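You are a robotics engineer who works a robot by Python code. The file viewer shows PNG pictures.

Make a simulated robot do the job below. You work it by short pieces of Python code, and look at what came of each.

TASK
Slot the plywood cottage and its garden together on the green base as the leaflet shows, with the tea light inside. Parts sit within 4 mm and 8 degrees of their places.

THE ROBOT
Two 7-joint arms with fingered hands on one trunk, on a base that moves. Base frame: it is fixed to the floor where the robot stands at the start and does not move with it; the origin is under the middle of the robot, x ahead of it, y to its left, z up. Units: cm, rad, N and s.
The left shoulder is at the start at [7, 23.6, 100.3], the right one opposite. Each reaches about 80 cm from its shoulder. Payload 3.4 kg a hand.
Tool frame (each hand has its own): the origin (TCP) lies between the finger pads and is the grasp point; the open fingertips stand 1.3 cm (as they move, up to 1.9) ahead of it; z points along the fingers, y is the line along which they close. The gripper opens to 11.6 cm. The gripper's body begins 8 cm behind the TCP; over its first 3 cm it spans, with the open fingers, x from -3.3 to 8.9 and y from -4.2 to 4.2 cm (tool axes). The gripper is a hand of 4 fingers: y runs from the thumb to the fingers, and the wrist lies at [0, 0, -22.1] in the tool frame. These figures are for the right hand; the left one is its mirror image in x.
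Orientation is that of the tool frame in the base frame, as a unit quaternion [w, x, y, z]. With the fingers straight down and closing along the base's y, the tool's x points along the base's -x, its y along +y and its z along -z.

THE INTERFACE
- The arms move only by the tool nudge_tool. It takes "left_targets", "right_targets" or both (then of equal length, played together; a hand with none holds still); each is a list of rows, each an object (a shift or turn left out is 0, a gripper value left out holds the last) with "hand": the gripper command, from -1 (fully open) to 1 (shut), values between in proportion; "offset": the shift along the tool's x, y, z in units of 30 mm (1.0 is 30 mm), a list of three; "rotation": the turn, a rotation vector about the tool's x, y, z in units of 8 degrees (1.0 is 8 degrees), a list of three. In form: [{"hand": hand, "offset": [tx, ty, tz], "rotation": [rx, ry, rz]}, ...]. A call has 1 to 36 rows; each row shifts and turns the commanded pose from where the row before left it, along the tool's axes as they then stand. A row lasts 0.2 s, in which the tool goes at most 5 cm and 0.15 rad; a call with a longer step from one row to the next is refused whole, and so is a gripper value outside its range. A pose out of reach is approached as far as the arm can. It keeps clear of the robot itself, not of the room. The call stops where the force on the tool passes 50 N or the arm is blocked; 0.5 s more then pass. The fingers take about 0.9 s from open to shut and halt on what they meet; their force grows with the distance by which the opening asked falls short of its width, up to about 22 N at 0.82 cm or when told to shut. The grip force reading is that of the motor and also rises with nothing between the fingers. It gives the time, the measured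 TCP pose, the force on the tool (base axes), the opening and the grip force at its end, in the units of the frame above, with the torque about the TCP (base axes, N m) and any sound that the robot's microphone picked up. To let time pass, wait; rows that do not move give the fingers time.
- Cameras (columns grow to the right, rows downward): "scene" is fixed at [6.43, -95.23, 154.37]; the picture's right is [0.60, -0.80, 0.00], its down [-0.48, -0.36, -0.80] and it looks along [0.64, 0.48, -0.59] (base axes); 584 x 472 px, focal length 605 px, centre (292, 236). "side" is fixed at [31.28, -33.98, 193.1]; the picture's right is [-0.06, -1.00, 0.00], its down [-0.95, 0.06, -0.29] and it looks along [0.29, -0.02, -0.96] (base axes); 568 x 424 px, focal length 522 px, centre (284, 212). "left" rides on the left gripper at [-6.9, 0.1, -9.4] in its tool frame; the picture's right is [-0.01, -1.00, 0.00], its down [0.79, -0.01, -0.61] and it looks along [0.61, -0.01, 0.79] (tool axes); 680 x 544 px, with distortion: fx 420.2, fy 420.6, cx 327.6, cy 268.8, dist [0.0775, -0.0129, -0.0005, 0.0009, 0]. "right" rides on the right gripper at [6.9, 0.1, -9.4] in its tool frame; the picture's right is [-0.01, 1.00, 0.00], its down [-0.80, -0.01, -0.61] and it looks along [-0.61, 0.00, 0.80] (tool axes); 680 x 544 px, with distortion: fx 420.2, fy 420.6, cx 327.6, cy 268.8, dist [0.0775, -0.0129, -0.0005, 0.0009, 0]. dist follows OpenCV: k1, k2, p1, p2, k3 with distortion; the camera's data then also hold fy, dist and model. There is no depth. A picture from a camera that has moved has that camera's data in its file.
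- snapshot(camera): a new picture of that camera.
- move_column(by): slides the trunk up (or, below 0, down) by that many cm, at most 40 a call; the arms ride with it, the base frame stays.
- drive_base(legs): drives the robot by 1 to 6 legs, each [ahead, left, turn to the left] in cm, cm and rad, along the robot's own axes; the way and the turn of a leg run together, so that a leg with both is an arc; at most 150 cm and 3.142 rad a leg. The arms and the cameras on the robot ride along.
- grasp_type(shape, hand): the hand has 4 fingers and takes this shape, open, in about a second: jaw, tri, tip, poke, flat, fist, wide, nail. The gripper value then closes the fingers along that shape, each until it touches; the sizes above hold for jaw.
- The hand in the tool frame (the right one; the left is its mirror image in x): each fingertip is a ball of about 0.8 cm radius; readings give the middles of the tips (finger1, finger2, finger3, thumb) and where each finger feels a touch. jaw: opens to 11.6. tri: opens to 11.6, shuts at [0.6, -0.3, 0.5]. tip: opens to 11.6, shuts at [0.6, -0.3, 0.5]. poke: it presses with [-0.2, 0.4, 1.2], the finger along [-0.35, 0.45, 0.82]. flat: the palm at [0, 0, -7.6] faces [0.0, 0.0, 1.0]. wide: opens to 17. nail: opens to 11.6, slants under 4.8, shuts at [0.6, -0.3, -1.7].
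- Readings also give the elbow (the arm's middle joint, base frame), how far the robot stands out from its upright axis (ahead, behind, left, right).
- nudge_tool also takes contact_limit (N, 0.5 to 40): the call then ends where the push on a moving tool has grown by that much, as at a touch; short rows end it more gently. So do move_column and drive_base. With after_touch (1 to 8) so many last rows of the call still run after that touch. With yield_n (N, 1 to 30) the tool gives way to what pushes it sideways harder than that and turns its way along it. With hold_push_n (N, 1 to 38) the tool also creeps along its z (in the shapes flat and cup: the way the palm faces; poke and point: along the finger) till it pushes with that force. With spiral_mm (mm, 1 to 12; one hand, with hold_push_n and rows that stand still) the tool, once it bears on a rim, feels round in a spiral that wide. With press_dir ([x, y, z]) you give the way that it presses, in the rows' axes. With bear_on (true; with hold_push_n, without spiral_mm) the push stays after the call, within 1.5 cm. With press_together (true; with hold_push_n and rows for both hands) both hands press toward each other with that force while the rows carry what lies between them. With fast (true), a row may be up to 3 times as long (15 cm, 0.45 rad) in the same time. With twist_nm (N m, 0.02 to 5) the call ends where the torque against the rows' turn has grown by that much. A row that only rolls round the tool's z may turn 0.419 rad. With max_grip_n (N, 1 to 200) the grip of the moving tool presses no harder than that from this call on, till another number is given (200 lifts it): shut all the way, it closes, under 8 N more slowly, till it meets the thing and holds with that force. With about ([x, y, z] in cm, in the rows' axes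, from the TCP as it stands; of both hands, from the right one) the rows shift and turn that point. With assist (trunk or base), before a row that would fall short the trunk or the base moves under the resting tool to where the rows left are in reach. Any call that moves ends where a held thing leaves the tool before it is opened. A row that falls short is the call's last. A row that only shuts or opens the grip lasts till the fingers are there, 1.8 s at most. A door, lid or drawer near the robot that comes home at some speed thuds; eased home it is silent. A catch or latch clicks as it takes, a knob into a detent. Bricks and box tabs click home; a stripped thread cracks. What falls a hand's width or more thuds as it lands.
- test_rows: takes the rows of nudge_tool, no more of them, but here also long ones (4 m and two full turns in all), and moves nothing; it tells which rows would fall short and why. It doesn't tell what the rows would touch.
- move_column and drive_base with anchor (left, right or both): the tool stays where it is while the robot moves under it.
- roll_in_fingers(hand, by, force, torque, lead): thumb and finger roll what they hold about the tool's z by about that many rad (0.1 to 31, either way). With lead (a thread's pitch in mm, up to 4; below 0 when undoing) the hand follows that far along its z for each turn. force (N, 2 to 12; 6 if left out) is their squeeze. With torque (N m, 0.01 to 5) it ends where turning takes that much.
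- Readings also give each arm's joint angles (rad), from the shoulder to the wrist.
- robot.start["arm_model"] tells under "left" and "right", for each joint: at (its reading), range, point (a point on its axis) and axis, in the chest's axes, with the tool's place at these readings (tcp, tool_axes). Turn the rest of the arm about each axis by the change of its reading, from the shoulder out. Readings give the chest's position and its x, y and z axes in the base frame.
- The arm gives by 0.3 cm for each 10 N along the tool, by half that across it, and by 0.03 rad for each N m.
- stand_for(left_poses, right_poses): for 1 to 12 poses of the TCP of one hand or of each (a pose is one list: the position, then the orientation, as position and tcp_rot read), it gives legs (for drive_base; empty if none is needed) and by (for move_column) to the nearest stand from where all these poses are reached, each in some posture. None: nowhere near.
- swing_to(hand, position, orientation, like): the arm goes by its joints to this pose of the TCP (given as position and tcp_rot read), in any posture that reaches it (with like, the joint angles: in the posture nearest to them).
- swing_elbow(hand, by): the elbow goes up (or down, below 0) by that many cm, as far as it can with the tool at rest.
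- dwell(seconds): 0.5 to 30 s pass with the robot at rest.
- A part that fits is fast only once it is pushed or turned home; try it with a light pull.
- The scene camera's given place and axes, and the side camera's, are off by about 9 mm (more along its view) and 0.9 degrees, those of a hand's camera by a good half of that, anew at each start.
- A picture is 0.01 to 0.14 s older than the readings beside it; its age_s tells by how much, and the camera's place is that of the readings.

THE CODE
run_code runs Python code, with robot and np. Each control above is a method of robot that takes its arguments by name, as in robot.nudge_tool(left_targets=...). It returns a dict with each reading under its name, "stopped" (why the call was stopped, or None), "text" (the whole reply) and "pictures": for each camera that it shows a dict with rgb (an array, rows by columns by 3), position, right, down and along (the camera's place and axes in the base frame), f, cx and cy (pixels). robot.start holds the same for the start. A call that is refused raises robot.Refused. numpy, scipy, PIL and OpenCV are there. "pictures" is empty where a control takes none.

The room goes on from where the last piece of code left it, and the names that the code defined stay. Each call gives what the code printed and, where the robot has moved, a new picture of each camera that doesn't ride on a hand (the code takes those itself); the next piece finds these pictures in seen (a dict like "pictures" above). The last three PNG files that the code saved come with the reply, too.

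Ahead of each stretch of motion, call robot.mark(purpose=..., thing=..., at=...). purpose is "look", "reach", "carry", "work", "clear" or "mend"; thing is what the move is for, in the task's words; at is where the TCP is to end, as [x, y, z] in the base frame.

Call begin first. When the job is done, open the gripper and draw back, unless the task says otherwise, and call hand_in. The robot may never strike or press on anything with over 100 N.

Request:
begin()

```text
The code runs in /workdir/runs/start0.
clock: 0.0
left_position: [40.76, -6.01, 112.64]
left_tcp_rot: [0.0, 0.0, 1.0, 0.001]
left_force: [0.0, -0.9, 0.4]
left_wrist_torque: [-0.01, 0.0, 0.01]
left_finger_gap: 11.58
left_gripper_force: 0.0
left_shape: jaw
left_fingertips: [[-1.89, 6.68, 0.58], [1.9, 6.64, 0.51], [1.94, -6.58, 0.52], [-1.86, -6.63, 0.52]]
left_joint angles: [2.431, -0.19, -1.719, 0.684, -0.761, 2.009, -0.571]
left_elbow: [24.35, 15.61, 119.71]
right_position: [33.08, -41.93, 113.07]
right_tcp_rot: [0.0, 0.0, 1.0, 0.0]
right_force: [0.1, 0.3, 0.2]
right_wrist_torque: [-0.02, -0.01, 0.03]
right_finger_gap: 11.62
right_gripper_force: 0.0
right_shape: jaw
right_fingertips: [[1.86, 6.63, 0.53], [-1.88, 6.62, 0.51], [-1.86, -6.61, 0.49], [1.92, -6.57, 0.51]]
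right_joint angles: [0.187, 2.384, 0.223, 1.443, -0.749, 2.0, 1.649]
right_elbow: [6.2, -41.94, 120.57]
trunk travel left (down, up): [-51.0, 43.0]
robot x, y, heading: [-0.59, -0.01, -0.0]
stands out: [50.3, 26.3, 29.6, 49.6]
chest position: [0.3, -0.23, 100.41]
chest axes: [[1.0, 0.0, -0.0019], [0.0, 1.0, 0.0017], [0.0019, -0.0017, 1.0]]
at 0 s; pictures: scene, side
```

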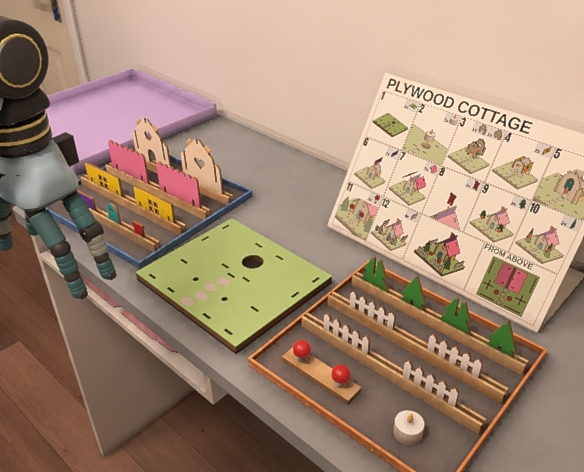

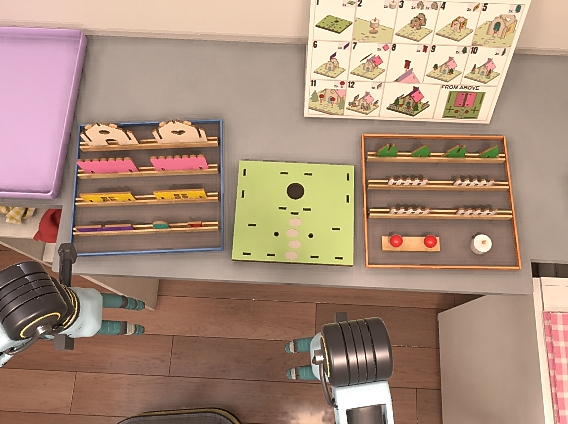

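```python
from PIL import Image
import os
print(robot.start.keys())
for k,v in robot.start['pictures'].items():
    print(k, {a:b for a,b in v.items() if a!='rgb'}, v['rgb'].shape)
print(robot.start['arm_model'])
def up(im, box, s, name):
    i=Image.fromarray(im).crop(box); i=i.resize((int(i.width*s),int(i.height*s)),Image.LANCZOS); i.save(name); return name
S=robot.start['pictures']
up(S['scene']['rgb'],(320,60,584,340),4,'a.png')
up(S['side']['rgb'],(290,0,540,130),5,'b.png')
up(S['side']['rgb'],(60,100,540,290),3,'c.png')
print([m for m in dir(robot) if not m.startswith('_')])
```

```text
dict_keys(['stopped', 'text', 'clock', 'left_position', 'left_tcp_rot', 'left_force', 'left_wrist_torque', 'left_finger_gap', 'left_gripper_force', 'left_shape', 'left_fingertips', 'left_joint angles', 'left_elbow', 'right_position', 'right_tcp_rot', 'right_force', 'right_wrist_torque', 'right_finger_gap', 'right_gripper_force', 'right_shape', 'right_fingertips', 'right_joint angles', 'right_elbow', 'trunk travel left (down, up)', 'robot x, y, heading', 'stands out', 'chest position', 'chest axes', 'pictures', 'arm_model'])
scene {'position': array([  6.43, -95.23, 154.37]), 'right': array([ 0.5979, -0.8016,  0.    ]), 'down': array([-0.4767, -0.3556, -0.8039]), 'along': array([ 0.6444,  0.4806, -0.5947]), 'f': 605.4, 'cx': 292.0, 'cy': 236.0, 'age_s': 0.122} (472, 584, 3)
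right {'position': array([ 25.98, -41.89, 122.54]), 'right': array([ 9.1e-03,  1.0e+00, -1.0e-04]), 'down': array([ 0.7954, -0.0072,  0.6062]), 'along': array([ 0.6062, -0.0056, -0.7954]), 'f': 420.2, 'cx': 327.6, 'cy': 268.8, 'fy': 420.6, 'dist': array([ 0.0775, -0.0129, -0.0005,  0.0009,  0.    ]), 'model': 'radial', 'age_s': 0.117} (544, 680, 3)
left {'position': array([ 47.72,  -5.89, 122.06]), 'right': array([ 0.0093, -1.    ,  0.0011]), 'down': array([-0.7948, -0.0067,  0.6067]), 'along': array([-0.6067, -0.0065, -0.7949]), 'f': 420.2, 'cx': 327.6, 'cy': 268.8, 'fy': 420.6, 'dist': array([ 0.0775, -0.0129, -0.0005,  0.0009,  0.    ]), 'model': 'radial', 'age_s': 0.105} (544, 680, 3)
side {'position': array([ 31.28, -33.98, 193.1 ]), 'right': array([-0.0599, -0.9982,  0.    ]), 'down': array([-0.9542,  0.0572, -0.2938]), 'along': array([ 0.2933, -0.0176, -0.9559]), 'f': 522.4, 'cx': 284.0, 'cy': 212.0, 'age_s': 0.107} (424, 568, 3)
{'left': {'at': [2.43142, -0.19111, -1.7195, 0.68469, -0.76061, 2.00818, -0.57142], 'range': [[-1.15192, 2.96706], [-0.40143, 2.56563], [-2.56563, 2.56563], [0.03491, 2.51327], [-2.86234, 2.86234], [-2.00713, 2.00713], [-3.00197, 3.00197]], 'point': [[6.81, 17.09, -0.01], [6.81, 23.78, -0.02], [12.05, 22.23, 6.1], [24.25, 15.84, 19.7], [30.18, 10.27, 25.74], [40.26, -5.43, 34.56], [40.28, -5.44, 29.06]], 'axis': [[0.0, -1.0, 0.0017], [-0.7595, 0.0011, 0.6506], [-0.6387, 0.1886, -0.746], [0.7694, 0.1444, -0.6222], [-0.4887, 0.7604, -0.4277], [0.841, 0.5411, 0.0011], [-0.0034, 0.0032, 1.0]], 'slides': [False, False, False, False, False, False, False], 'tcp': [40.34, -5.5, 12.42], 'tool_axes': [[-1.0, -0.0002, -0.0034], [-0.0002, 1.0, -0.0032], [0.0034, -0.0032, -1.0]]}, 'right': {'at': [0.18605, 2.38325, 0.2227, 1.44409, -0.74962, 2.00015,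 1.64916], 'range': [[-1.15192, 2.96706], [-0.40143, 2.56563], [-2.56563, 2.56563], [0.03491, 2.51327], [-2.86234, 2.86234], [-2.00713, 2.00713], [-3.00197, 3.00197]], 'point': [[6.81, -16.75, 0.05], [6.81, -23.44, 0.06], [5.7, -29.07, 5.92], [5.77, -41.75, 20.55], [13.84, -43.05, 26.53], [32.52, -41.55, 35.17], [32.53, -41.56, 29.67]], 'axis': [[0.0, -1.0, 0.0017], [-0.9824, -0.0003, -0.1868], [-0.1356, -0.6864, 0.7144], [-0.3423, 0.7091, 0.6164], [0.9052, 0.073, 0.4187], [-0.0789, 0.9969, -0.0032], [0.0029, -0.003, -1.0]], 'slides': [False, False, False, False, False, False, False], 'tcp': [32.58, -41.61, 13.03], 'tool_axes': [[-1.0, -0.0006, -0.0029], [-0.0006, 1.0, -0.003], [0.0029, -0.003, -1.0]]}}
['Refused', 'start']
at 0 s; pictures: a.png, b.png, c.png
```

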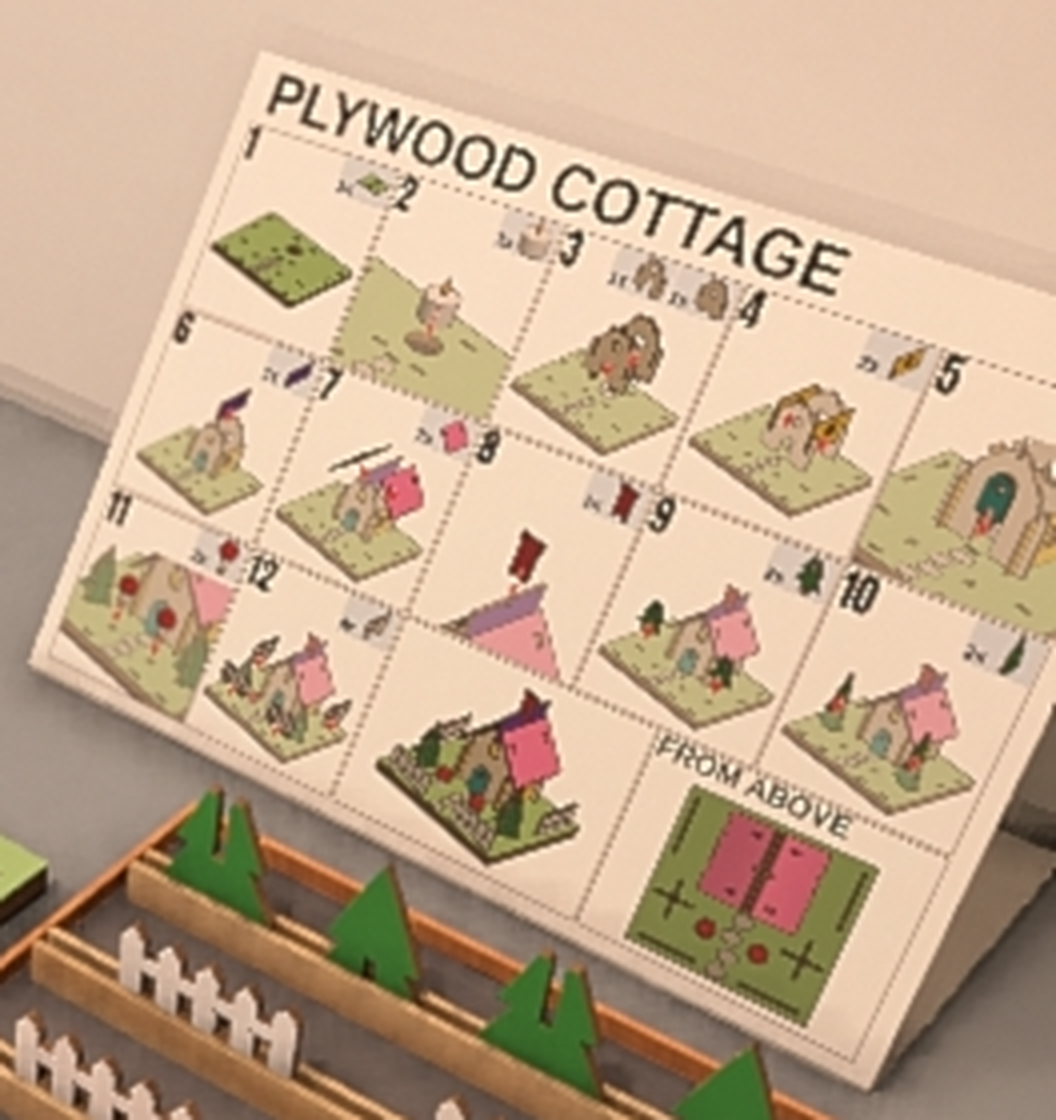

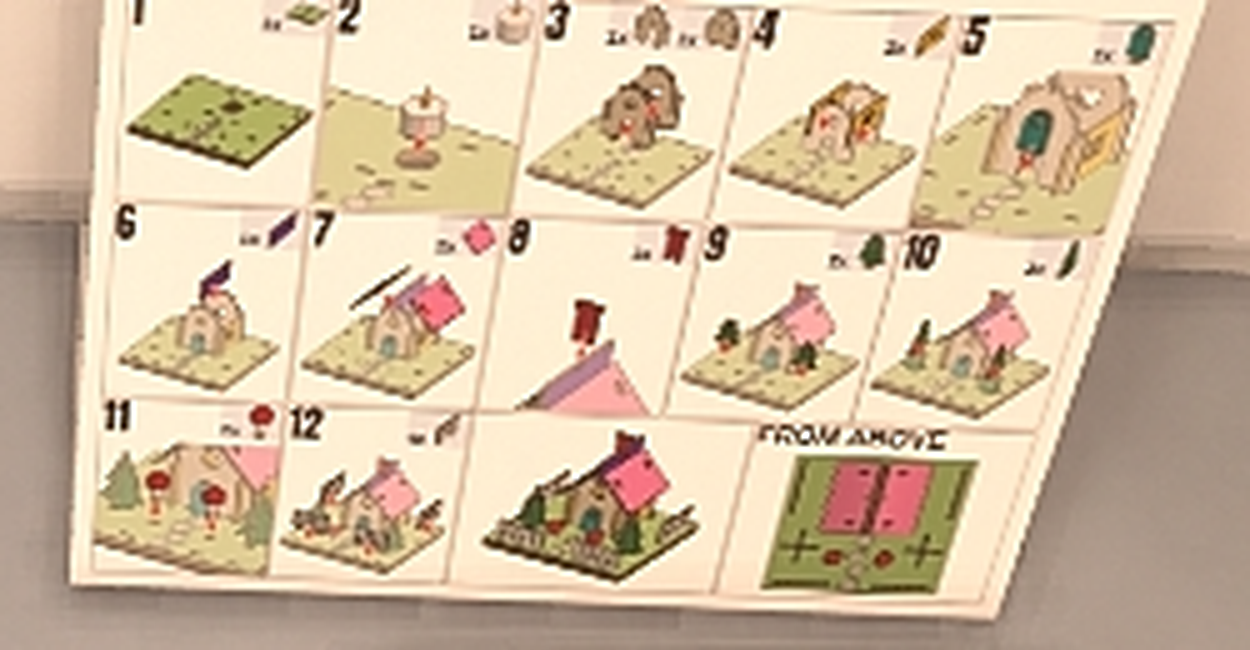

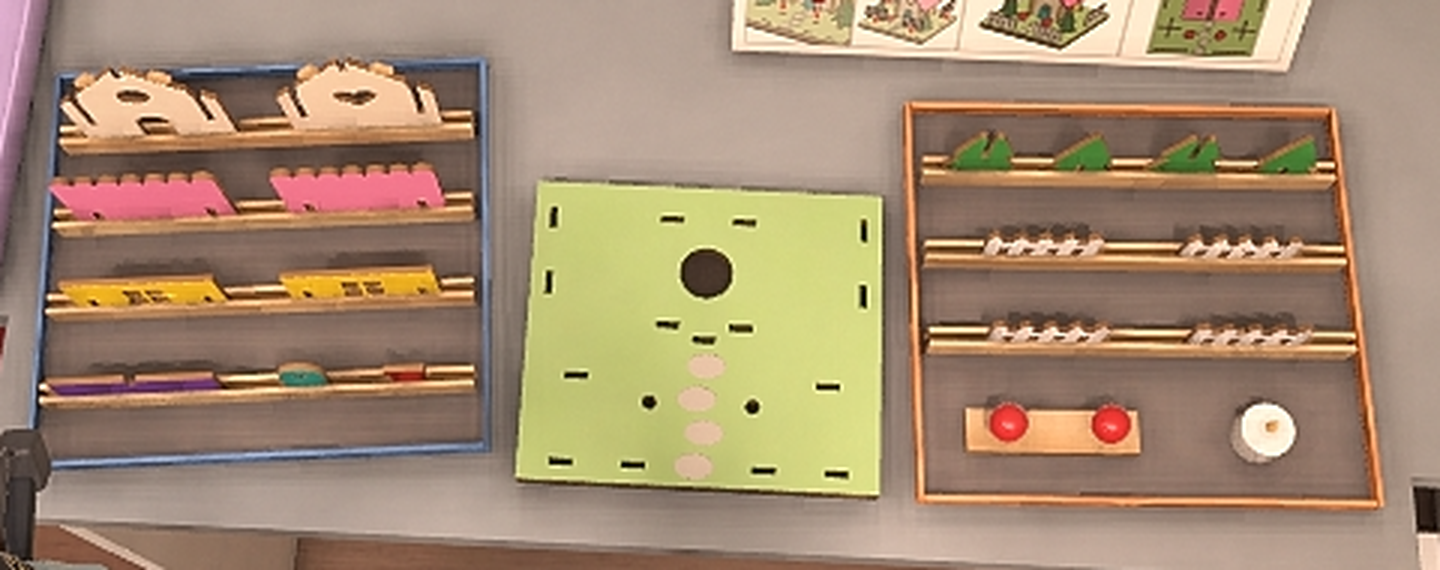

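```python
Image.fromarray(np.hstack([S['left']['rgb'],S['right']['rgb']])).save('a.png')
up(S['scene']['rgb'],(40,90,340,360),4,'b.png')
up(S['scene']['rgb'],(240,240,560,472),4,'c.png')
```

```text
at 0 s; pictures: a.png, b.png, c.png
```

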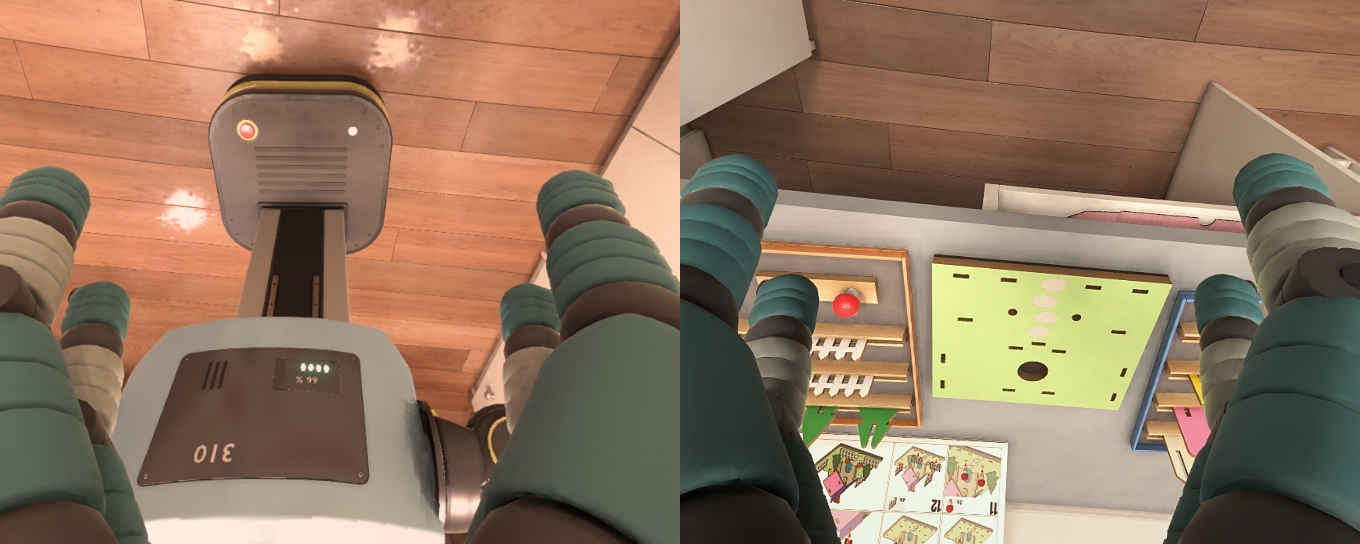

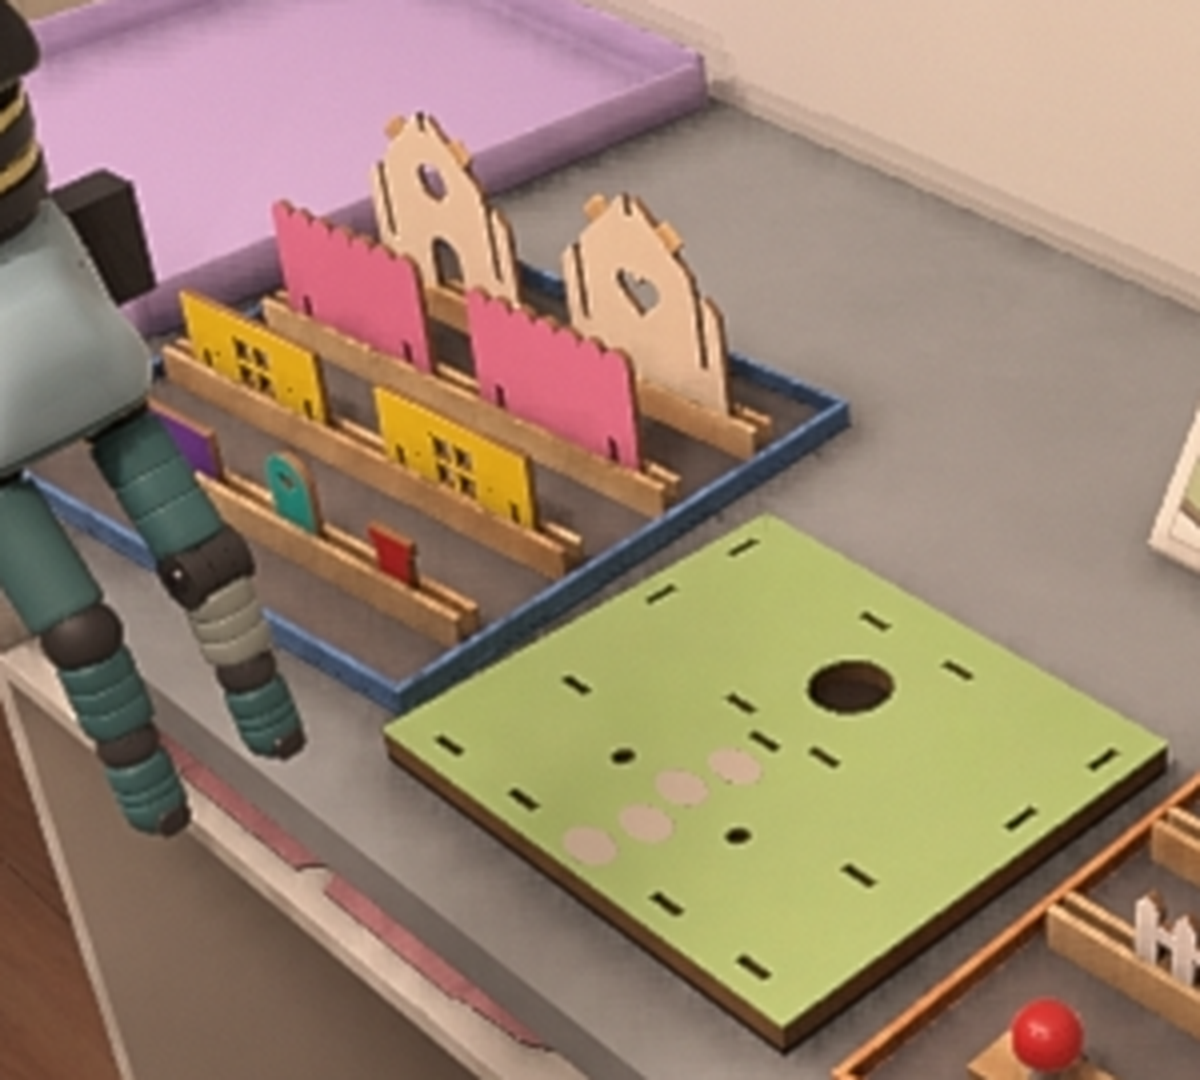

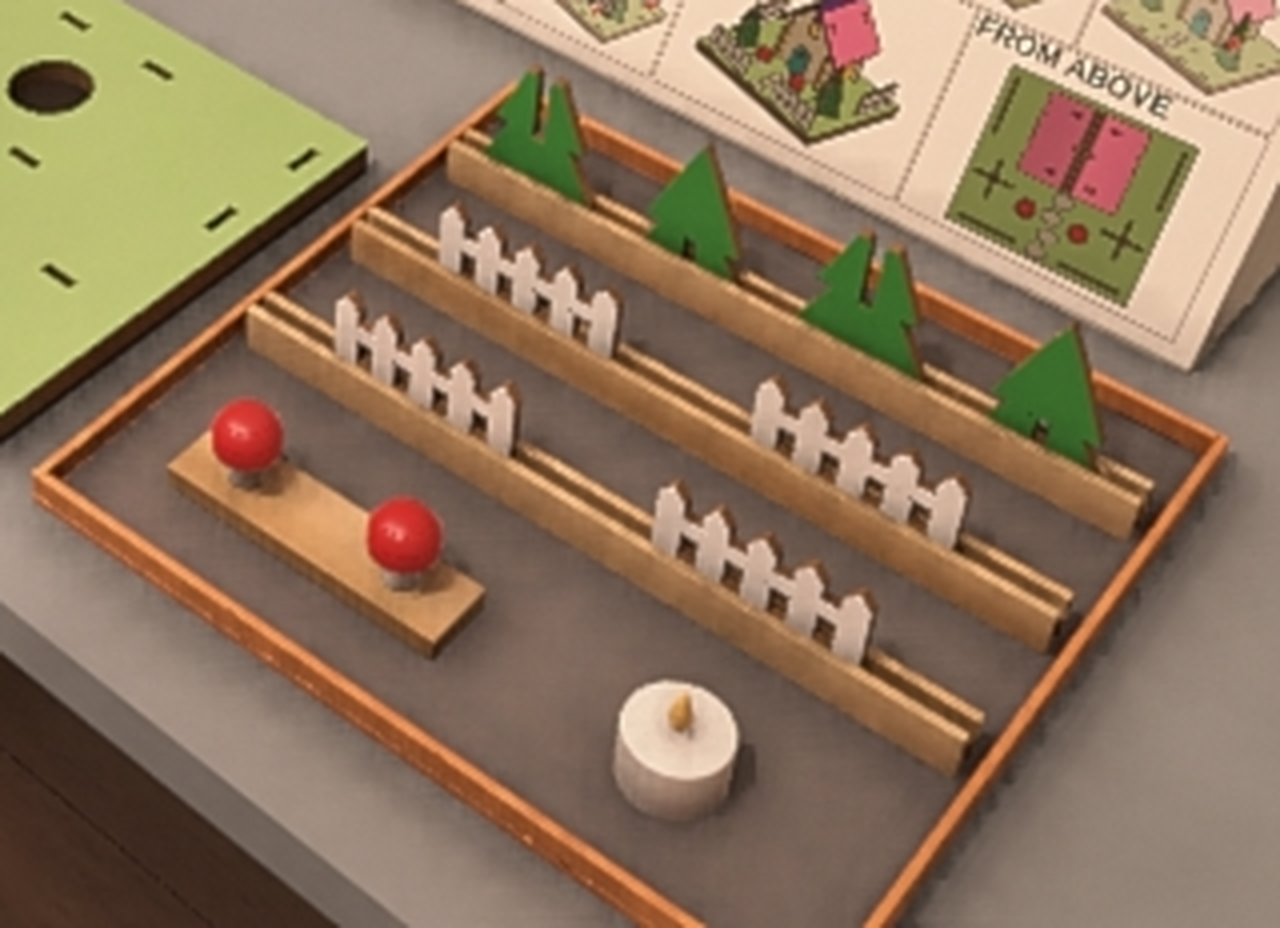

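```python
import cv2, time, pickle
from scipy.spatial.transform import Rotation as Rot
from scipy.optimize import least_squares
def snap(cam,n=1):
    ims=[]
    for i in range(n):
        r=robot.snapshot(camera=cam); p=r['pictures'][cam]; ims.append(p['rgb'].astype(float))
    p=dict(p); p['rgb']=np.clip(np.mean(ims,0)+.5,0,255).astype(np.uint8); p['cam']=cam
    p['r']={k:v for k,v in r.items() if k not in('pictures',)}
    return p
t=time.time()
P0={c:snap(c,6) for c in ['scene','side','right']}
print(time.time()-t)
print(P0['right']['r'])
def camR(p): return np.array([p['right'],p['down'],p['along']]).T
def ray(p,uv):
    uv=np.array(uv,float).reshape(-1,2)
    K=np.array([[p['f'],0,p['cx']],[0,p.get('fy',p['f']),p['cy']],[0,0,1]])
    d=np.array(p.get('dist',np.zeros(5)),float)
    n=cv2.undistortPointsIter(uv.reshape(-1,1,2),K,d,None,None,(cv2.TERM_CRITERIA_COUNT|cv2.TERM_CRITERIA_EPS,40,1e-9)).reshape(-1,2)
    v=np.c_[n,np.ones(len(n))]@camR(p).T
    return v/np.linalg.norm(v,axis=1)[:,None]
def proj(p,X):
    X=np.array(X,float).reshape(-1,3); c=(X-p['position'])@camR(p)
    x=c[:,0]/c[:,2]; y=c[:,1]/c[:,2]
    k1,k2,p1,p2,k3=p.get('dist',np.zeros(5)); r2=x*x+y*y; f=1+k1*r2+k2*r2*r2+k3*r2**3
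    xd=x*f+2*p1*x*y+p2*(r2+2*x*x); yd=y*f+p1*(r2+2*y*y)+2*p2*x*y
    return np.c_[xd*p['f']+p['cx'],yd*p.get('fy',p['f'])+p['cy']]
def onz(p,uv,z):
    d=ray(p,uv); t=(z-p['position'][2])/d[:,2]; return p['position']+d*t[:,None]
def onplane(p,uv,o,n):
    d=ray(p,uv); t=((np.array(o)-p['position'])@np.array(n))/(d@np.array(n)); return p['position']+d*t[:,None]
def tri(obs):
    A=np.zeros((3,3));b=np.zeros(3)
    for p,uv in obs:
        d=ray(p,uv)[0]; M=np.eye(3)-np.outer(d,d); A+=M; b+=M@p['position']
    X=np.linalg.solve(A,b); return X,[np.round(proj(p,X)[0]-uv,1) for p,uv in obs]
np.set_printoptions(precision=2,suppress=True,linewidth=160)
for nm,a,b,c in [('FL',(136.3,272.3),(232.3,259.5),(491,284)),('FR',(236,344.5),(352.7,264.5),(252,264)),('BL',(231,219),(240,160.5),(438,409)),('BR',(331.5,276.5),(354,166),(253,397))]:
    print(nm,tri([(P0['scene'],a),(P0['side'],b),(P0['right'],c)]))
up(P0['side']['rgb'],(60,100,300,290),6,'a.png')
up(P0['right']['rgb'],(100,200,560,544),3,'b.png')
```

```text
5.540255546569824
{'stopped': None, 'text': 'taken', 'taken': ''}
FL (array([ 54.78, -24.84,  86.97]), [array([-2.8, -1.1]), array([ 0.9, -2.7]), array([-2.2, -3.9])])
FR (array([ 52.25, -49.94,  86.73]), [array([-2.9,  0.2]), array([ 2.2, -2.6]), array([ 1.6, -2.4])])
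BL (array([ 76.68, -27.35,  87.18]), [array([-2.8, -1.6]), array([ 1.4, -2.5]), array([-1.7, -4.1])])
BR (array([ 74.13, -52.47,  86.92]), [array([-3.5, -1.4]), array([ 2.5, -3.1]), array([ 0.1, -4.6])])
at 0 s; pictures: a.png, b.png
```

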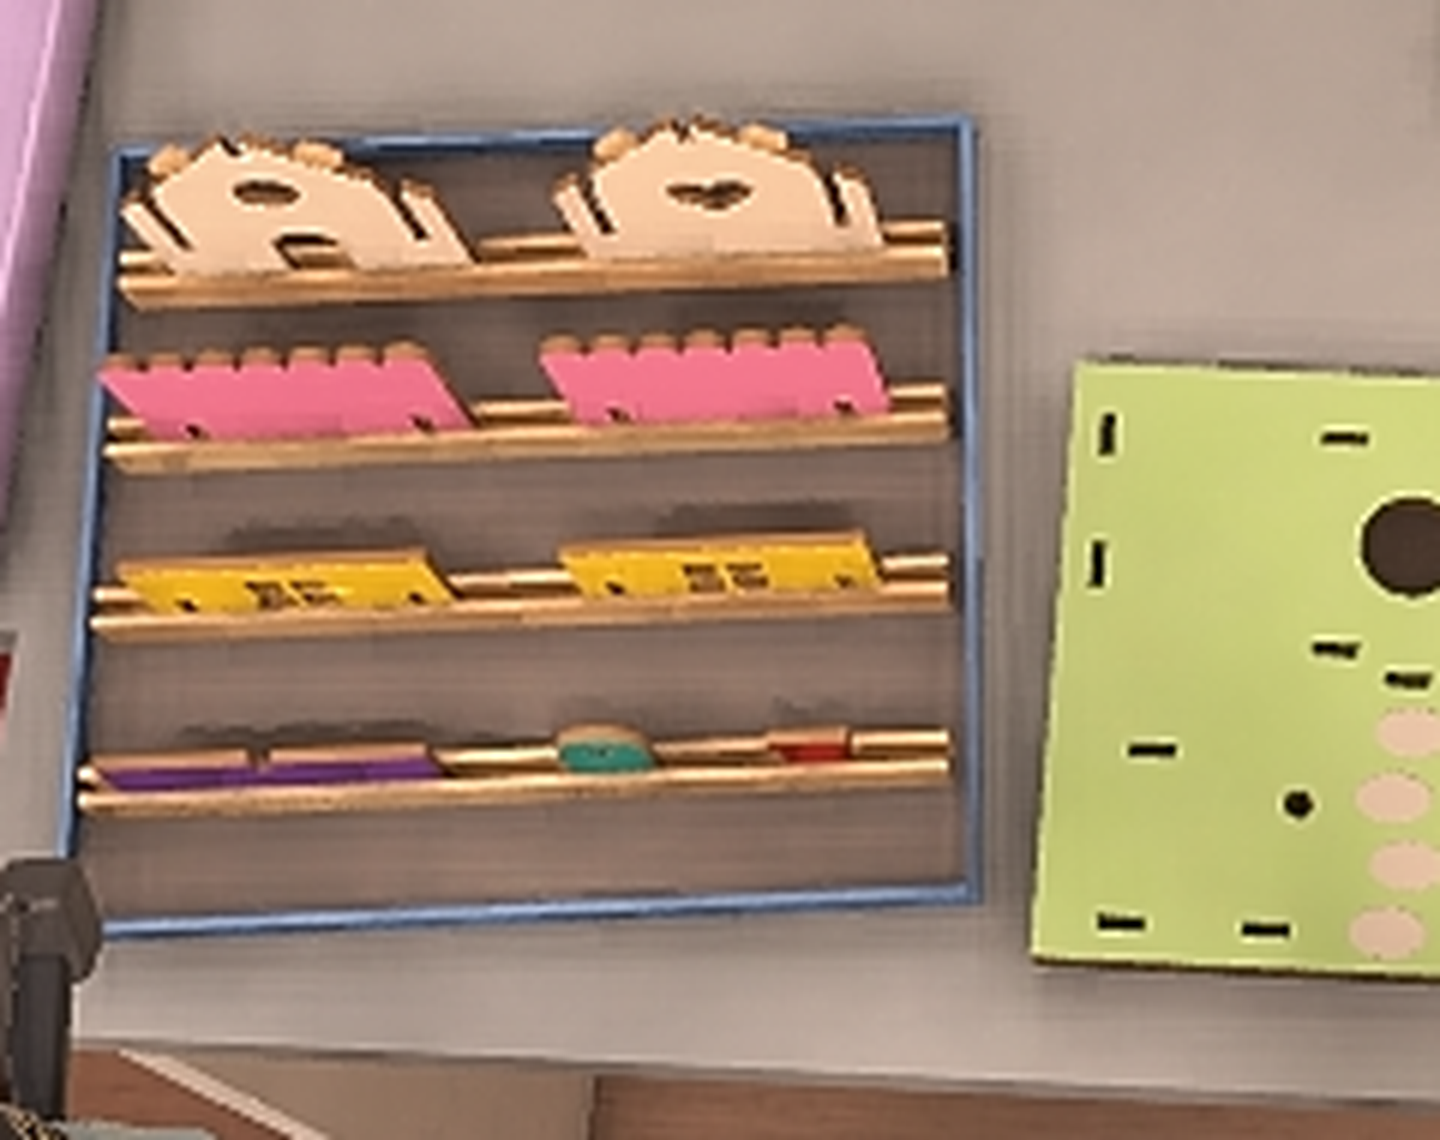

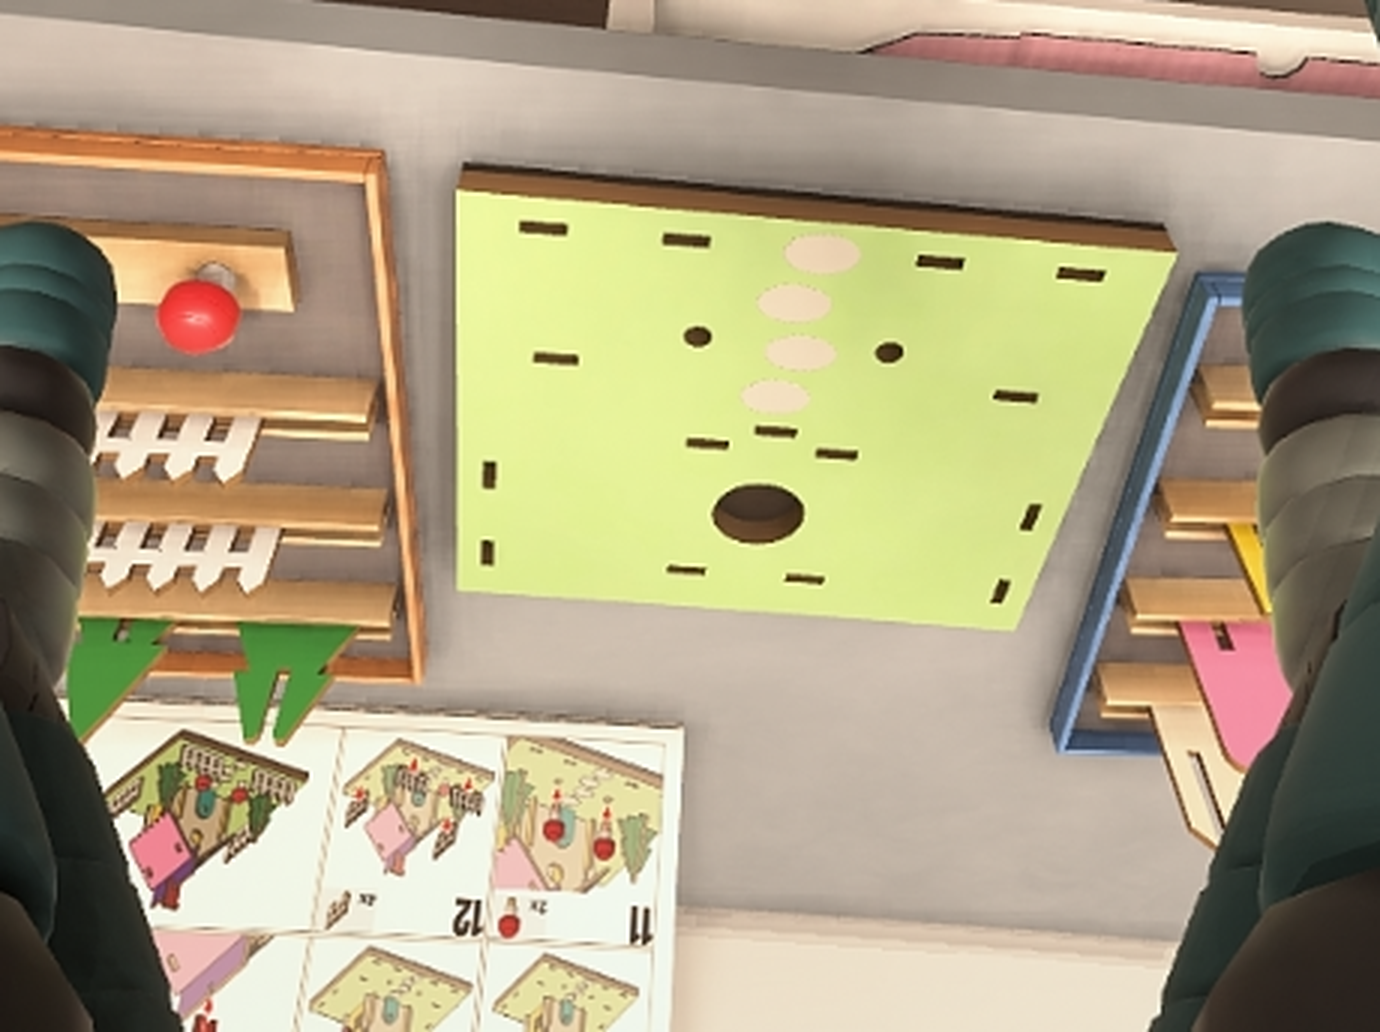

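```python
from scipy import ndimage as ndi
# rough base frame: origin centre, u to the right (about -y), v to the back (about +x)
def baseT(o,yaw):
    v=np.array([np.cos(yaw),np.sin(yaw),0]); u=np.array([np.sin(yaw),-np.cos(yaw),0]); return np.array(o,float),u,v
names=['ff1','ff2','ff3','ff4','treeL','treeR','mushL','mushR','door','gfL','gfR','gbL','gbR','sfL1','sfL2','sfR1','sfR2','tea']
pxr=np.array([(1081,274),(940,262),(686,240),(543,229),(1016,396),(556,358),(889,352),(697,336),(775,431),(837,454),(707,443),(804,579),(686,570),(1030,517),(1000,591),(489,475),(487,552),(758,513)])/3+[100,200]-0.33
def blob(p,uv,rad=14,show=False):
    im=p['rgb'].astype(float); u,v=int(round(uv[0])),int(round(uv[1])); H,W=im.shape[:2]
    if u-rad<0 or v-rad<0 or u+rad>=W or v+rad>=H: return None
    g=im[v-rad:v+rad+1,u-rad:u+rad+1,1]; bg=np.percentile(g,75); lo=g[rad-2:rad+3,rad-2:rad+3].min()
    if bg-lo<35: return None
    m=g<(bg+lo)/2; lab,n=ndi.label(m,np.ones((3,3))); 
    sub=lab[rad-3:rad+4,rad-3:rad+4]; ids=np.bincount(sub[sub>0]); k=ids.argmax(); m=lab==k
    if m[0].any() or m[-1].any() or m[:,0].any() or m[:,-1].any(): return None
    md=ndi.binary_dilation(m,iterations=2)
    lo2=np.percentile(g[m],65) if m.sum()>60 else lo
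    w=np.clip((bg-g)/(bg-lo2),0,1)*md; w[w<0.08]=0
    yy,xx=np.mgrid[-rad:rad+1,-rad:rad+1]
    return np.array([u+(w*xx).sum()/w.sum(),v+(w*yy).sum()/w.sum()])
obs={}
obs['right']=[blob(P0['right'],q,22 if n=='tea' else 13) for q,n in zip(pxr,names)]
X0=onz(P0['right'],np.array(obs['right']),87.0)
for c,cs in [('scene',[(136.3,272.3),(236,344.5),(231,219),(331.5,276.5)]),('side',[(232.3,259.5),(352.7,264.5),(240,160.5),(354,166)])]:
    Hh=cv2.getPerspectiveTransform(np.float32([(491,284),(252,264),(438,409),(253,397)]),np.float32(cs))
    q=cv2.perspectiveTransform(np.array(obs['right']).reshape(-1,1,2),Hh).reshape(-1,2)
    obs[c]=[blob(P0[c],a,16 if n=='tea' else 9) for a,n in zip(q,names)]
o,u,v=baseT([64.46,-38.65,87],np.radians(-6))
for i,n in enumerate(names):
    L=[(P0[c],obs[c][i]) for c in obs if obs[c][i] is not None]
    X,e=tri(L); print(n,len(L),X,'uv',np.array([(X-o)@u,(X-o)@v]),e)
```

```text
ff1 3 [ 55.83 -27.79  86.91] uv [-9.9  -9.71] [array([-0.9, -3.6]), array([-2.1, -1. ]), array([ 1. , -2.3])]
ff2 3 [ 55.33 -32.85  86.79] uv [-4.82 -9.69] [array([-0.3, -3.5]), array([-2.1, -0.8]), array([ 1.2, -2.4])]
ff3 3 [ 54.37 -41.97  86.67] uv [ 4.35 -9.69] [array([ 1. , -3.1]), array([-2. , -0.6]), array([ 1.7, -2.3])]
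ff4 3 [ 53.79 -47.08  86.67] uv [ 9.5  -9.73] [array([ 1.2, -2.9]), array([-2.1, -0.5]), array([ 1.8, -2.2])]
treeL 3 [ 61.99 -29.25  87.  ] uv [-9.09 -3.44] [array([-0.8, -3.7]), array([-2.3, -1.1]), array([ 1.3, -2.4])]
treeR 3 [ 60.12 -47.06  86.77] uv [ 8.82 -3.44] [array([ 1.2, -3.1]), array([-2.5, -0.6]), array([ 2.2, -2.4])]
mushL 3 [ 59.74 -34.29  86.89] uv [-3.84 -5.15] [array([-0.1, -3.4]), array([-2.3, -0.8]), array([ 1.5, -2.5])]
mushR 3 [ 58.97 -41.57  86.79] uv [ 3.48 -5.15] [array([ 0.8, -3.2]), array([-2.3, -0.7]), array([ 1.8, -2.4])]
door 3 [ 64.05 -38.5   86.94] uv [-0.11 -0.42] [array([ 0.2, -3.4]), array([-2.5, -0.8]), array([ 1.8, -2.5])]
gfL 3 [ 65.35 -35.99  86.98] uv [-2.74  0.6 ] [array([-0.1, -3.5]), array([-2.5, -0.9]), array([ 1.7, -2.5])]
gfR 3 [ 64.79 -41.23  86.91] uv [2.53 0.6 ] [array([ 0.6, -3.4]), array([-2.6, -0.8]), array([ 2. , -2.6])]
gbL 3 [ 73.37 -36.91  87.06] uv [-2.67  8.68] [array([ 0.2, -3.6]), array([-2.8, -0.9]), array([ 2.2, -2.7])]
gbR 3 [ 72.82 -42.16  87.  ] uv [2.62 8.69] [array([ 0.5, -3.5]), array([-2.9, -0.8]), array([ 2.3, -2.8])]
sfL1 3 [ 69.01 -27.66  87.16] uv [-11.41   3.38] [array([-0.8, -3.8]), array([-2.7, -1.2]), array([ 1.6, -2.6])]
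sfL2 3 [ 73.97 -28.25  87.24] uv [-11.34   8.37] [array([-0.7, -3.7]), array([-2.9, -1.1]), array([ 1.9, -2.8])]
sfR1 3 [ 66.67 -50.27  86.85] uv [11.33  3.41] [array([ 1.3, -3.2]), array([-2.9, -0.6]), array([ 2.6, -2.6])]
sfR2 3 [ 71.67 -50.85  86.92] uv [11.38  8.45] [array([ 1.2, -3.2]), array([-3.2, -0.5]), array([ 2.8, -2.8])]
tea 3 [ 69.08 -39.06  86.96] uv [-0.08  4.64] [array([ 0.3, -3.4]), array([-2.7, -0.8]), array([ 2. , -2.7])]
at 0 s; pictures: none, as the robot has not moved
```

```python
AM=robot.start['arm_model']
def fk(h,q,all=False):
    m=AM[h]; R=np.eye(3); t=np.zeros(3); pts=[]
    for i in range(7):
        a=np.array(m['axis'][i]); a/=np.linalg.norm(a); p=np.array(m['point'][i])
        pts.append(R@p+t)
        Ri=Rot.from_rotvec(a*(q[i]-m['at'][i])).as_matrix(); ti=p-Ri@p
        t=R@ti+t; R=R@Ri
    T=R@np.array(m['tcp'])+t; Rt=R@np.array(m['tool_axes']).T
    return (T,Rt,np.array(pts)) if all else (T,Rt)
def q2R(q): return Rot.from_quat([q[1],q[2],q[3],q[0]]).as_matrix()
def R2q(R):
    q=Rot.from_matrix(R).as_quat(); return [float(q[3]),float(q[0]),float(q[1]),float(q[2])]
print(fk('right',robot.start['right_joint angles']))
sc,sd=P0['scene'],P0['side']
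for nm,a,b in [('tea top',(240+678/4,240+730/4),(60+1267/3,100+428/3)),('mush1',(240+247/4,240+435/4),(60+1008/3,100+423/3)),('mush2',(240+404/4,240+535/4),(60+1111/3,100+424/3)),
  ('gableF apex',(40+421/4,90+118/4),(60+228/6,100+143/6)),('gableB apex',(40+627/4,90+197/4),(60+683/6,100+124/6)),
  ('roof1 TL',(40+276/4,90+205/4),(60+100/6,100+372/6)),('roof2 TL',(40+470/4,90+292/4),(60+541/6,100+352/6)),('roof2 TR',(40+630/4,90+358/4),(60+866/6,100+340/6)),
  ('wall1 TL',(40+181/4,90+295/4),(60+117/6,100+572/6)),('wall2 TL',(40+376/4,90+392/4),(60+558/6,100+552/6)),('wall2 TR',(40+528/4,90+458/4),(60+865/6,100+538/6)),
  ('door top',(40+281/4,90+453/4),(60+598/6,100+733/6)),('chim TL',(40+369/4,90+528/4),(60+768/6,100+738/6)),('chim TR',(40+408/4,90+545/4),(60+846/6,100+736/6)),('ridge TR',(40+214/4,90+432/4),(60+428/6,100+750/6)),
  ('treeA1',(240+550/4,240+74/4),(60+994/3,100+133/3)),('treeB1',(240+711/4,240+146/4),(60+1100/3,100+134/3)),('treeB2',(240+1075/4,240+325/4),(60+1313/3,100+137/3)),
  ('fence',(240+348/4,240+292/4),(60+998/3,100+322/3)),('fence',(240+858/4,240+590/4),(60+1305/3,100+324/3))]:
    print(nm,tri([(sc,a),(sd,b)]))
print(onz(sd,[(60,273),(530,293),(85,40),(300,43),(125,410),(235,412)],85.5))
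print(onz(sd,[(125,412),(235,412)],25))
```

```text
(array([ 32.57, -41.6 ,  13.09]), array([[-1., -0.,  0.],
       [-0.,  1., -0.],
       [-0., -0., -1.]]))
tea top (array([ 55.32, -77.55,  86.39]), [array([-4.2,  2.1]), array([ 1.7, -2.5])])
mush1 (array([ 56.43, -59.09,  87.74]), [array([-3.5,  1.8]), array([ 1.4, -2.4])])
mush2 (array([ 55.97, -66.26,  87.63]), [array([-3.8,  1.9]), array([ 1.5, -2.5])])
gableF apex (array([81.76,  0.29, 97.86]), [array([-2.3,  0.9]), array([ 1.2, -2.3])])
gableB apex (array([ 81.47, -15.01,  98.04]), [array([-2.5,  1.1]), array([ 1.3, -2.4])])
roof1 TL (array([75.62,  5.81, 93.58]), [array([-2.5,  0.9]), array([ 1.3, -2.5])])
roof2 TL (array([75.51, -9.21, 93.41]), [array([-2.6,  1. ]), array([ 1.2, -2.4])])
roof2 TR (array([ 75.27, -20.47,  93.66]), [array([-3.1,  1.4]), array([ 1.5, -2.8])])
wall1 TL (array([69.04,  5.86, 91.15]), [array([-1.9,  0.6]), array([ 0.9, -1.7])])
wall2 TL (array([68.99, -9.19, 90.81]), [array([-1.9,  0.8]), array([ 0.9, -1.8])])
wall2 TR (array([ 68.84, -19.9 ,  91.17]), [array([-2.5,  1.1]), array([ 1.1, -2.2])])
door top (array([ 62.07, -10.75,  91.54]), [array([-1.5,  0.5]), array([ 0.6, -1.3])])
chim TL (array([ 62.24, -16.12,  89.37]), [array([-1.7,  0.7]), array([ 0.7, -1.5])])
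chim TR (array([ 62.13, -18.86,  89.6 ]), [array([-2.1,  0.8]), array([ 0.9, -1.8])])
ridge TR (array([62.4 , -4.73, 90.14]), [array([-2.4,  0.8]), array([ 1. , -2.1])])
treeA1 (array([ 76.36, -59.76,  92.22]), [array([-3.8,  2. ]), array([ 1.9, -2.8])])
treeB1 (array([ 75.82, -67.21,  92.45]), [array([-4.5,  2.4]), array([ 2.4, -3.2])])
treeB2 (array([ 74.76, -82.23,  92.34]), [array([-5.4,  2.8]), array([ 2.8, -3.2])])
fence (array([ 63.22, -58.87,  89.62]), [array([-3.5,  1.8]), array([ 1.5, -2.5])])
fence (array([ 61.96, -80.44,  89.09]), [array([-4.4,  2.2]), array([ 2. , -2.6])])
[[ 53.83  11.34  85.5 ]
 [ 43.87 -85.42  85.5 ]
 [110.22   9.08  85.5 ]
 [106.29 -42.31  85.5 ]
 [ 26.23  -2.94  85.5 ]
 [ 24.59 -24.12  85.5 ]]
[[ 22.82  14.5   25.  ]
 [ 20.83 -18.57  25.  ]]
at 0 s; pictures: none, as the robot has not moved
```

```python
def Rzy(z,y):
    z=np.array(z,float); z/=np.linalg.norm(z); y=np.array(y,float); y=y-z*(y@z); y/=np.linalg.norm(y); return np.array([np.cross(y,z),y,z]).T
def ik(h,P,R,chest,heading=0,q0=None,qref=None,w=0.02):
    Rc=Rot.from_euler('z',heading).as_matrix(); Pl=Rc.T@(np.array(P)-chest); Rl=Rc.T@R
    rg=np.array(AM[h]['range'])
    if qref is None: qref=q0
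    def f(q):
        T,Rt=fk(h,q); return np.r_[(T-Pl)/5,Rot.from_matrix(Rt.T@Rl).as_rotvec()*3,w*(q-qref)]
    s=least_squares(f,np.clip(q0,rg[:,0]+.03,rg[:,1]-.03),bounds=(rg[:,0]+.02,rg[:,1]-.02))
    T,Rt,pts=fk(h,s.x,True)
    return s.x,np.linalg.norm(s.fun[:6]),Rc@pts[3]+chest
D=[0,0,-1]
chest=np.array([25,-37,128.])
for h,name,P in [('left','gableF',(81.7,.3,95)),('left','chim',(62,-17.5,89)),('left','base',(65,-38.6,97)),('left','baseB',(73,-39.5,108)),('right','tea',(55.3,-77.5,86)),('right','tree',(75,-82,90)),('right','base',(69,-39,88)),('right','ffL',(55.5,-30,90)),('right','sfL',(71.5,-28,90))]:
    for yn,y in [('+x',(1,0,0)),('+y',(0,1,0)),('-x',(-1,0,0)),('-y',(0,-1,0))]:
        best=None
        for q7 in (-2,0,2):
            q0=np.array([1.0,1.0,0,1.3,0,1.3,q7]) if h=='right' else np.array([1.0,1.0,0,1.3,0,1.3,q7])
            q,e,el=ik(h,P,Rzy(D,y),chest,0,q0)
            if best is None or e<best[1]-1e-3: best=(q,e,el)
        print(h,name,yn,best[0],round(best[1],3),best[2])
print(robot.start['left_position'],robot.start['left_tcp_rot'],robot.start['left_fingertips'])
```

```text
left gableF +x [ 1.18  0.79 -1.24  1.05 -1.83  1.47 -2.92] 0.0 [ 51.71   4.34 120.78]
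left gableF +y [ 1.14  0.78 -1.18  1.05 -1.87  1.5  -1.35] 0.0 [ 51.62   4.2  120.21]
left gableF -x [ 1.1   0.77 -1.08  1.05 -1.93  1.53  0.21] 0.001 [ 51.51   3.94 119.42]
left gableF -y [ 1.11  0.77 -1.11  1.05 -1.91  1.52  1.78] 0.001 [ 51.55   4.02 119.67]
left chim +x [ 0.7   0.94 -1.16  2.05 -2.15  1.51 -2.11] 0.0 [ 44.48   7.2  114.62]
left chim +y [ 0.55  0.89 -1.    2.06 -2.22  1.58 -0.59] 0.001 [ 43.19   6.46 112.51]
left chim -x [ 0.36  0.78 -0.77  2.06 -2.33  1.7   0.88] 0.001 [ 41.08   4.59 109.19]
left chim -y [ 0.42  0.82 -0.84  2.05 -2.29  1.66  2.49] 0.001 [ 41.82   5.33 110.32]
left base +x [ 1.26  0.26 -1.52  1.69 -1.87  1.58 -1.72] 0.0 [ 57.74  -9.   119.85]
left base +y [ 1.15  0.25 -1.41  1.69 -1.97  1.67 -0.18] 0.001 [ 56.84  -9.28 117.3 ]
left base -x [ 0.97  0.2  -1.22  1.69 -2.15  1.82  1.31] 0.001 [ 54.89 -10.44 113.29]
left base -y [ 1.03  0.22 -1.28  1.69 -2.09  1.77  2.91] 0.001 [ 55.61  -9.96 114.6 ]
left baseB +x [ 1.54  0.13 -1.46  1.33 -1.63  1.67 -1.94] 0.0 [ 59.29 -12.41 127.44]
left baseB +y [ 1.52  0.13 -1.44  1.33 -1.65  1.68 -0.37] 0.0 [ 59.28 -12.44 127.06]
left baseB -x [ 1.49  0.13 -1.4   1.33 -1.69  1.71  1.19] 0.001 [ 59.25 -12.57 126.29]
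left baseB -y [ 1.5   0.13 -1.42  1.33 -1.67  1.7   2.76] 0.001 [ 59.26 -12.53 126.58]
right tea +x [ 0.14  1.6  -0.86  2.04 -1.91  0.93 -2.58] 0.001 [ 33.84 -87.85 127.15]
right tea +y [ 0.17  1.6  -0.88  2.04 -1.91  0.93  2.13] 0.001 [ 33.82 -87.85 127.13]
right tea -x [ 0.17  1.6  -0.89  2.04 -1.91  0.93  0.56] 0.001 [ 33.82 -87.85 127.13]
right tea -y [ 0.16  1.6  -0.87  2.04 -1.91  0.93 -1.01] 0.001 [ 33.83 -87.85 127.14]
right tree +x [ 0.5   0.6  -0.06  1.2  -2.59  1.74  2.98] 0.001 [ 45.29 -75.7  109.58]
right tree +y [ 0.82  1.01 -0.94  1.2  -1.91  1.41  1.67] 0.001 [ 45.09 -82.32 118.01]
right tree -x [ 0.8   1.   -0.91  1.2  -1.92  1.42  0.1 ] 0.001 [ 45.05 -82.24 117.79]
right tree -y [ 0.85  1.02 -1.    1.2  -1.88  1.39 -1.46] 0.0 [ 45.2  -82.48 118.51]
right base +x [ 1.1   0.3  -1.55  1.48 -2.01  1.42 -1.94] 0.0 [ 55.92 -65.9  116.01]
right base +y [ 0.86  0.26 -1.24  1.48 -2.26  1.6   2.66] 0.001 [ 52.95 -64.9  111.05]
right base -x [ 0.8   0.24 -1.17  1.48 -2.32  1.64  1.05] 0.001 [ 52.18 -64.42 110.02]
right base -y [ 0.98  0.29 -1.39  1.48 -2.13  1.51 -0.42] 0.001 [ 54.52 -65.61 113.44]
right ffL +x [ 1.11  0.1  -1.68  1.74 -2.05  1.5  -1.46] 0.0 [ 56.3  -60.28 115.55]
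right ffL +y [ 1.25  0.07 -1.8   1.74 -1.93  1.38 -2.98] 0.0 [ 57.68 -59.67 118.76]
right ffL -x [ 0.62  0.05 -1.27  1.74 -2.51  1.84  1.39] 0.001 [ 48.57 -59.1  106.3 ]
right ffL -y [ 0.91  0.1  -1.51  1.74 -2.22  1.65  0.01] 0.001 [ 53.66 -60.41 111.37]
right sfL +x [ 1.27 -0.14 -1.7   0.98 -1.78  1.34 -1.98] 0.0 [ 57.18 -53.8  119.78]
right sfL +y [ 1.17 -0.14 -1.54  0.97 -1.95  1.42  2.7 ] 0.001 [ 56.43 -53.9  117.7 ]
right sfL -x [ 1.14 -0.14 -1.49  0.97 -2.    1.45  1.12] 0.001 [ 56.17 -53.87 117.13]
right sfL -y [ 1.22 -0.14 -1.63  0.97 -1.85  1.37 -0.42] 0.001 [ 56.87 -53.89 118.83]
[40.76, -6.01, 112.64] [0.0, 0.0, 1.0, 0.001] [[-1.89, 6.68, 0.58], [1.9, 6.64, 0.51], [1.94, -6.58, 0.52], [-1.86, -6.63, 0.52]]
at 0 s; pictures: none, as the robot has not moved
```

```python
robot.mark(purpose="reach",thing="tea light",at=[57.6,-79,113])
r=robot.drive_base(legs=[[24.6,-37,0]]); print(r['text'])
LAST=r
V={}
V['r0']=P0['right']; V['scene']=P0['scene']; V['side']=P0['side']
V['r1']=snap('right',4); V['l1']=snap('left',4)
Image.fromarray(np.hstack([V['l1']['rgb'],V['r1']['rgb']])).save('a.png')
```

```text
clock: 3.3
left_position: [65.48, -42.42, 112.54]
left_tcp_rot: [-0.001, -0.002, 1.0, 0.0]
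left_force: [0.9, 0.5, 0.6]
left_wrist_torque: [0.02, -0.01, 0.01]
left_finger_gap: 11.58
left_gripper_force: 0.0
left_shape: jaw
left_fingertips: [[-1.89, 6.68, 0.58], [1.9, 6.64, 0.51], [1.94, -6.58, 0.52], [-1.86, -6.63, 0.52]]
left_joint angles: [2.431, -0.194, -1.719, 0.681, -0.761, 2.011, -0.572]
left_elbow: [49.55, -21.13, 120.12]
right_position: [57.95, -78.61, 113.16]
right_tcp_rot: [-0.001, -0.002, 1.0, 0.001]
right_force: [0.3, 0.1, 0.2]
right_wrist_torque: [0.01, 0.01, 0.01]
right_finger_gap: 11.62
right_gripper_force: 0.2
right_shape: jaw
right_fingertips: [[1.86, 6.63, 0.53], [-1.88, 6.62, 0.51], [-1.86, -6.61, 0.49], [1.92, -6.57, 0.51]]
right_joint angles: [0.185, 2.384, 0.223, 1.443, -0.749, 2.002, 1.649]
right_elbow: [30.93, -78.73, 120.89]
trunk travel left (down, up): [-51.0, 43.0]
robot x, y, heading: [24.89, -37.01, 0.007]
stands out: [50.3, 26.3, 29.7, 49.5]
chest position: [24.87, -36.95, 100.38]
chest axes: [[1.0, 0.0031, -0.0017], [-0.0031, 1.0, 0.0013], [0.0017, -0.0013, 1.0]]
at 3 s; pictures: scene, side, a.png
```

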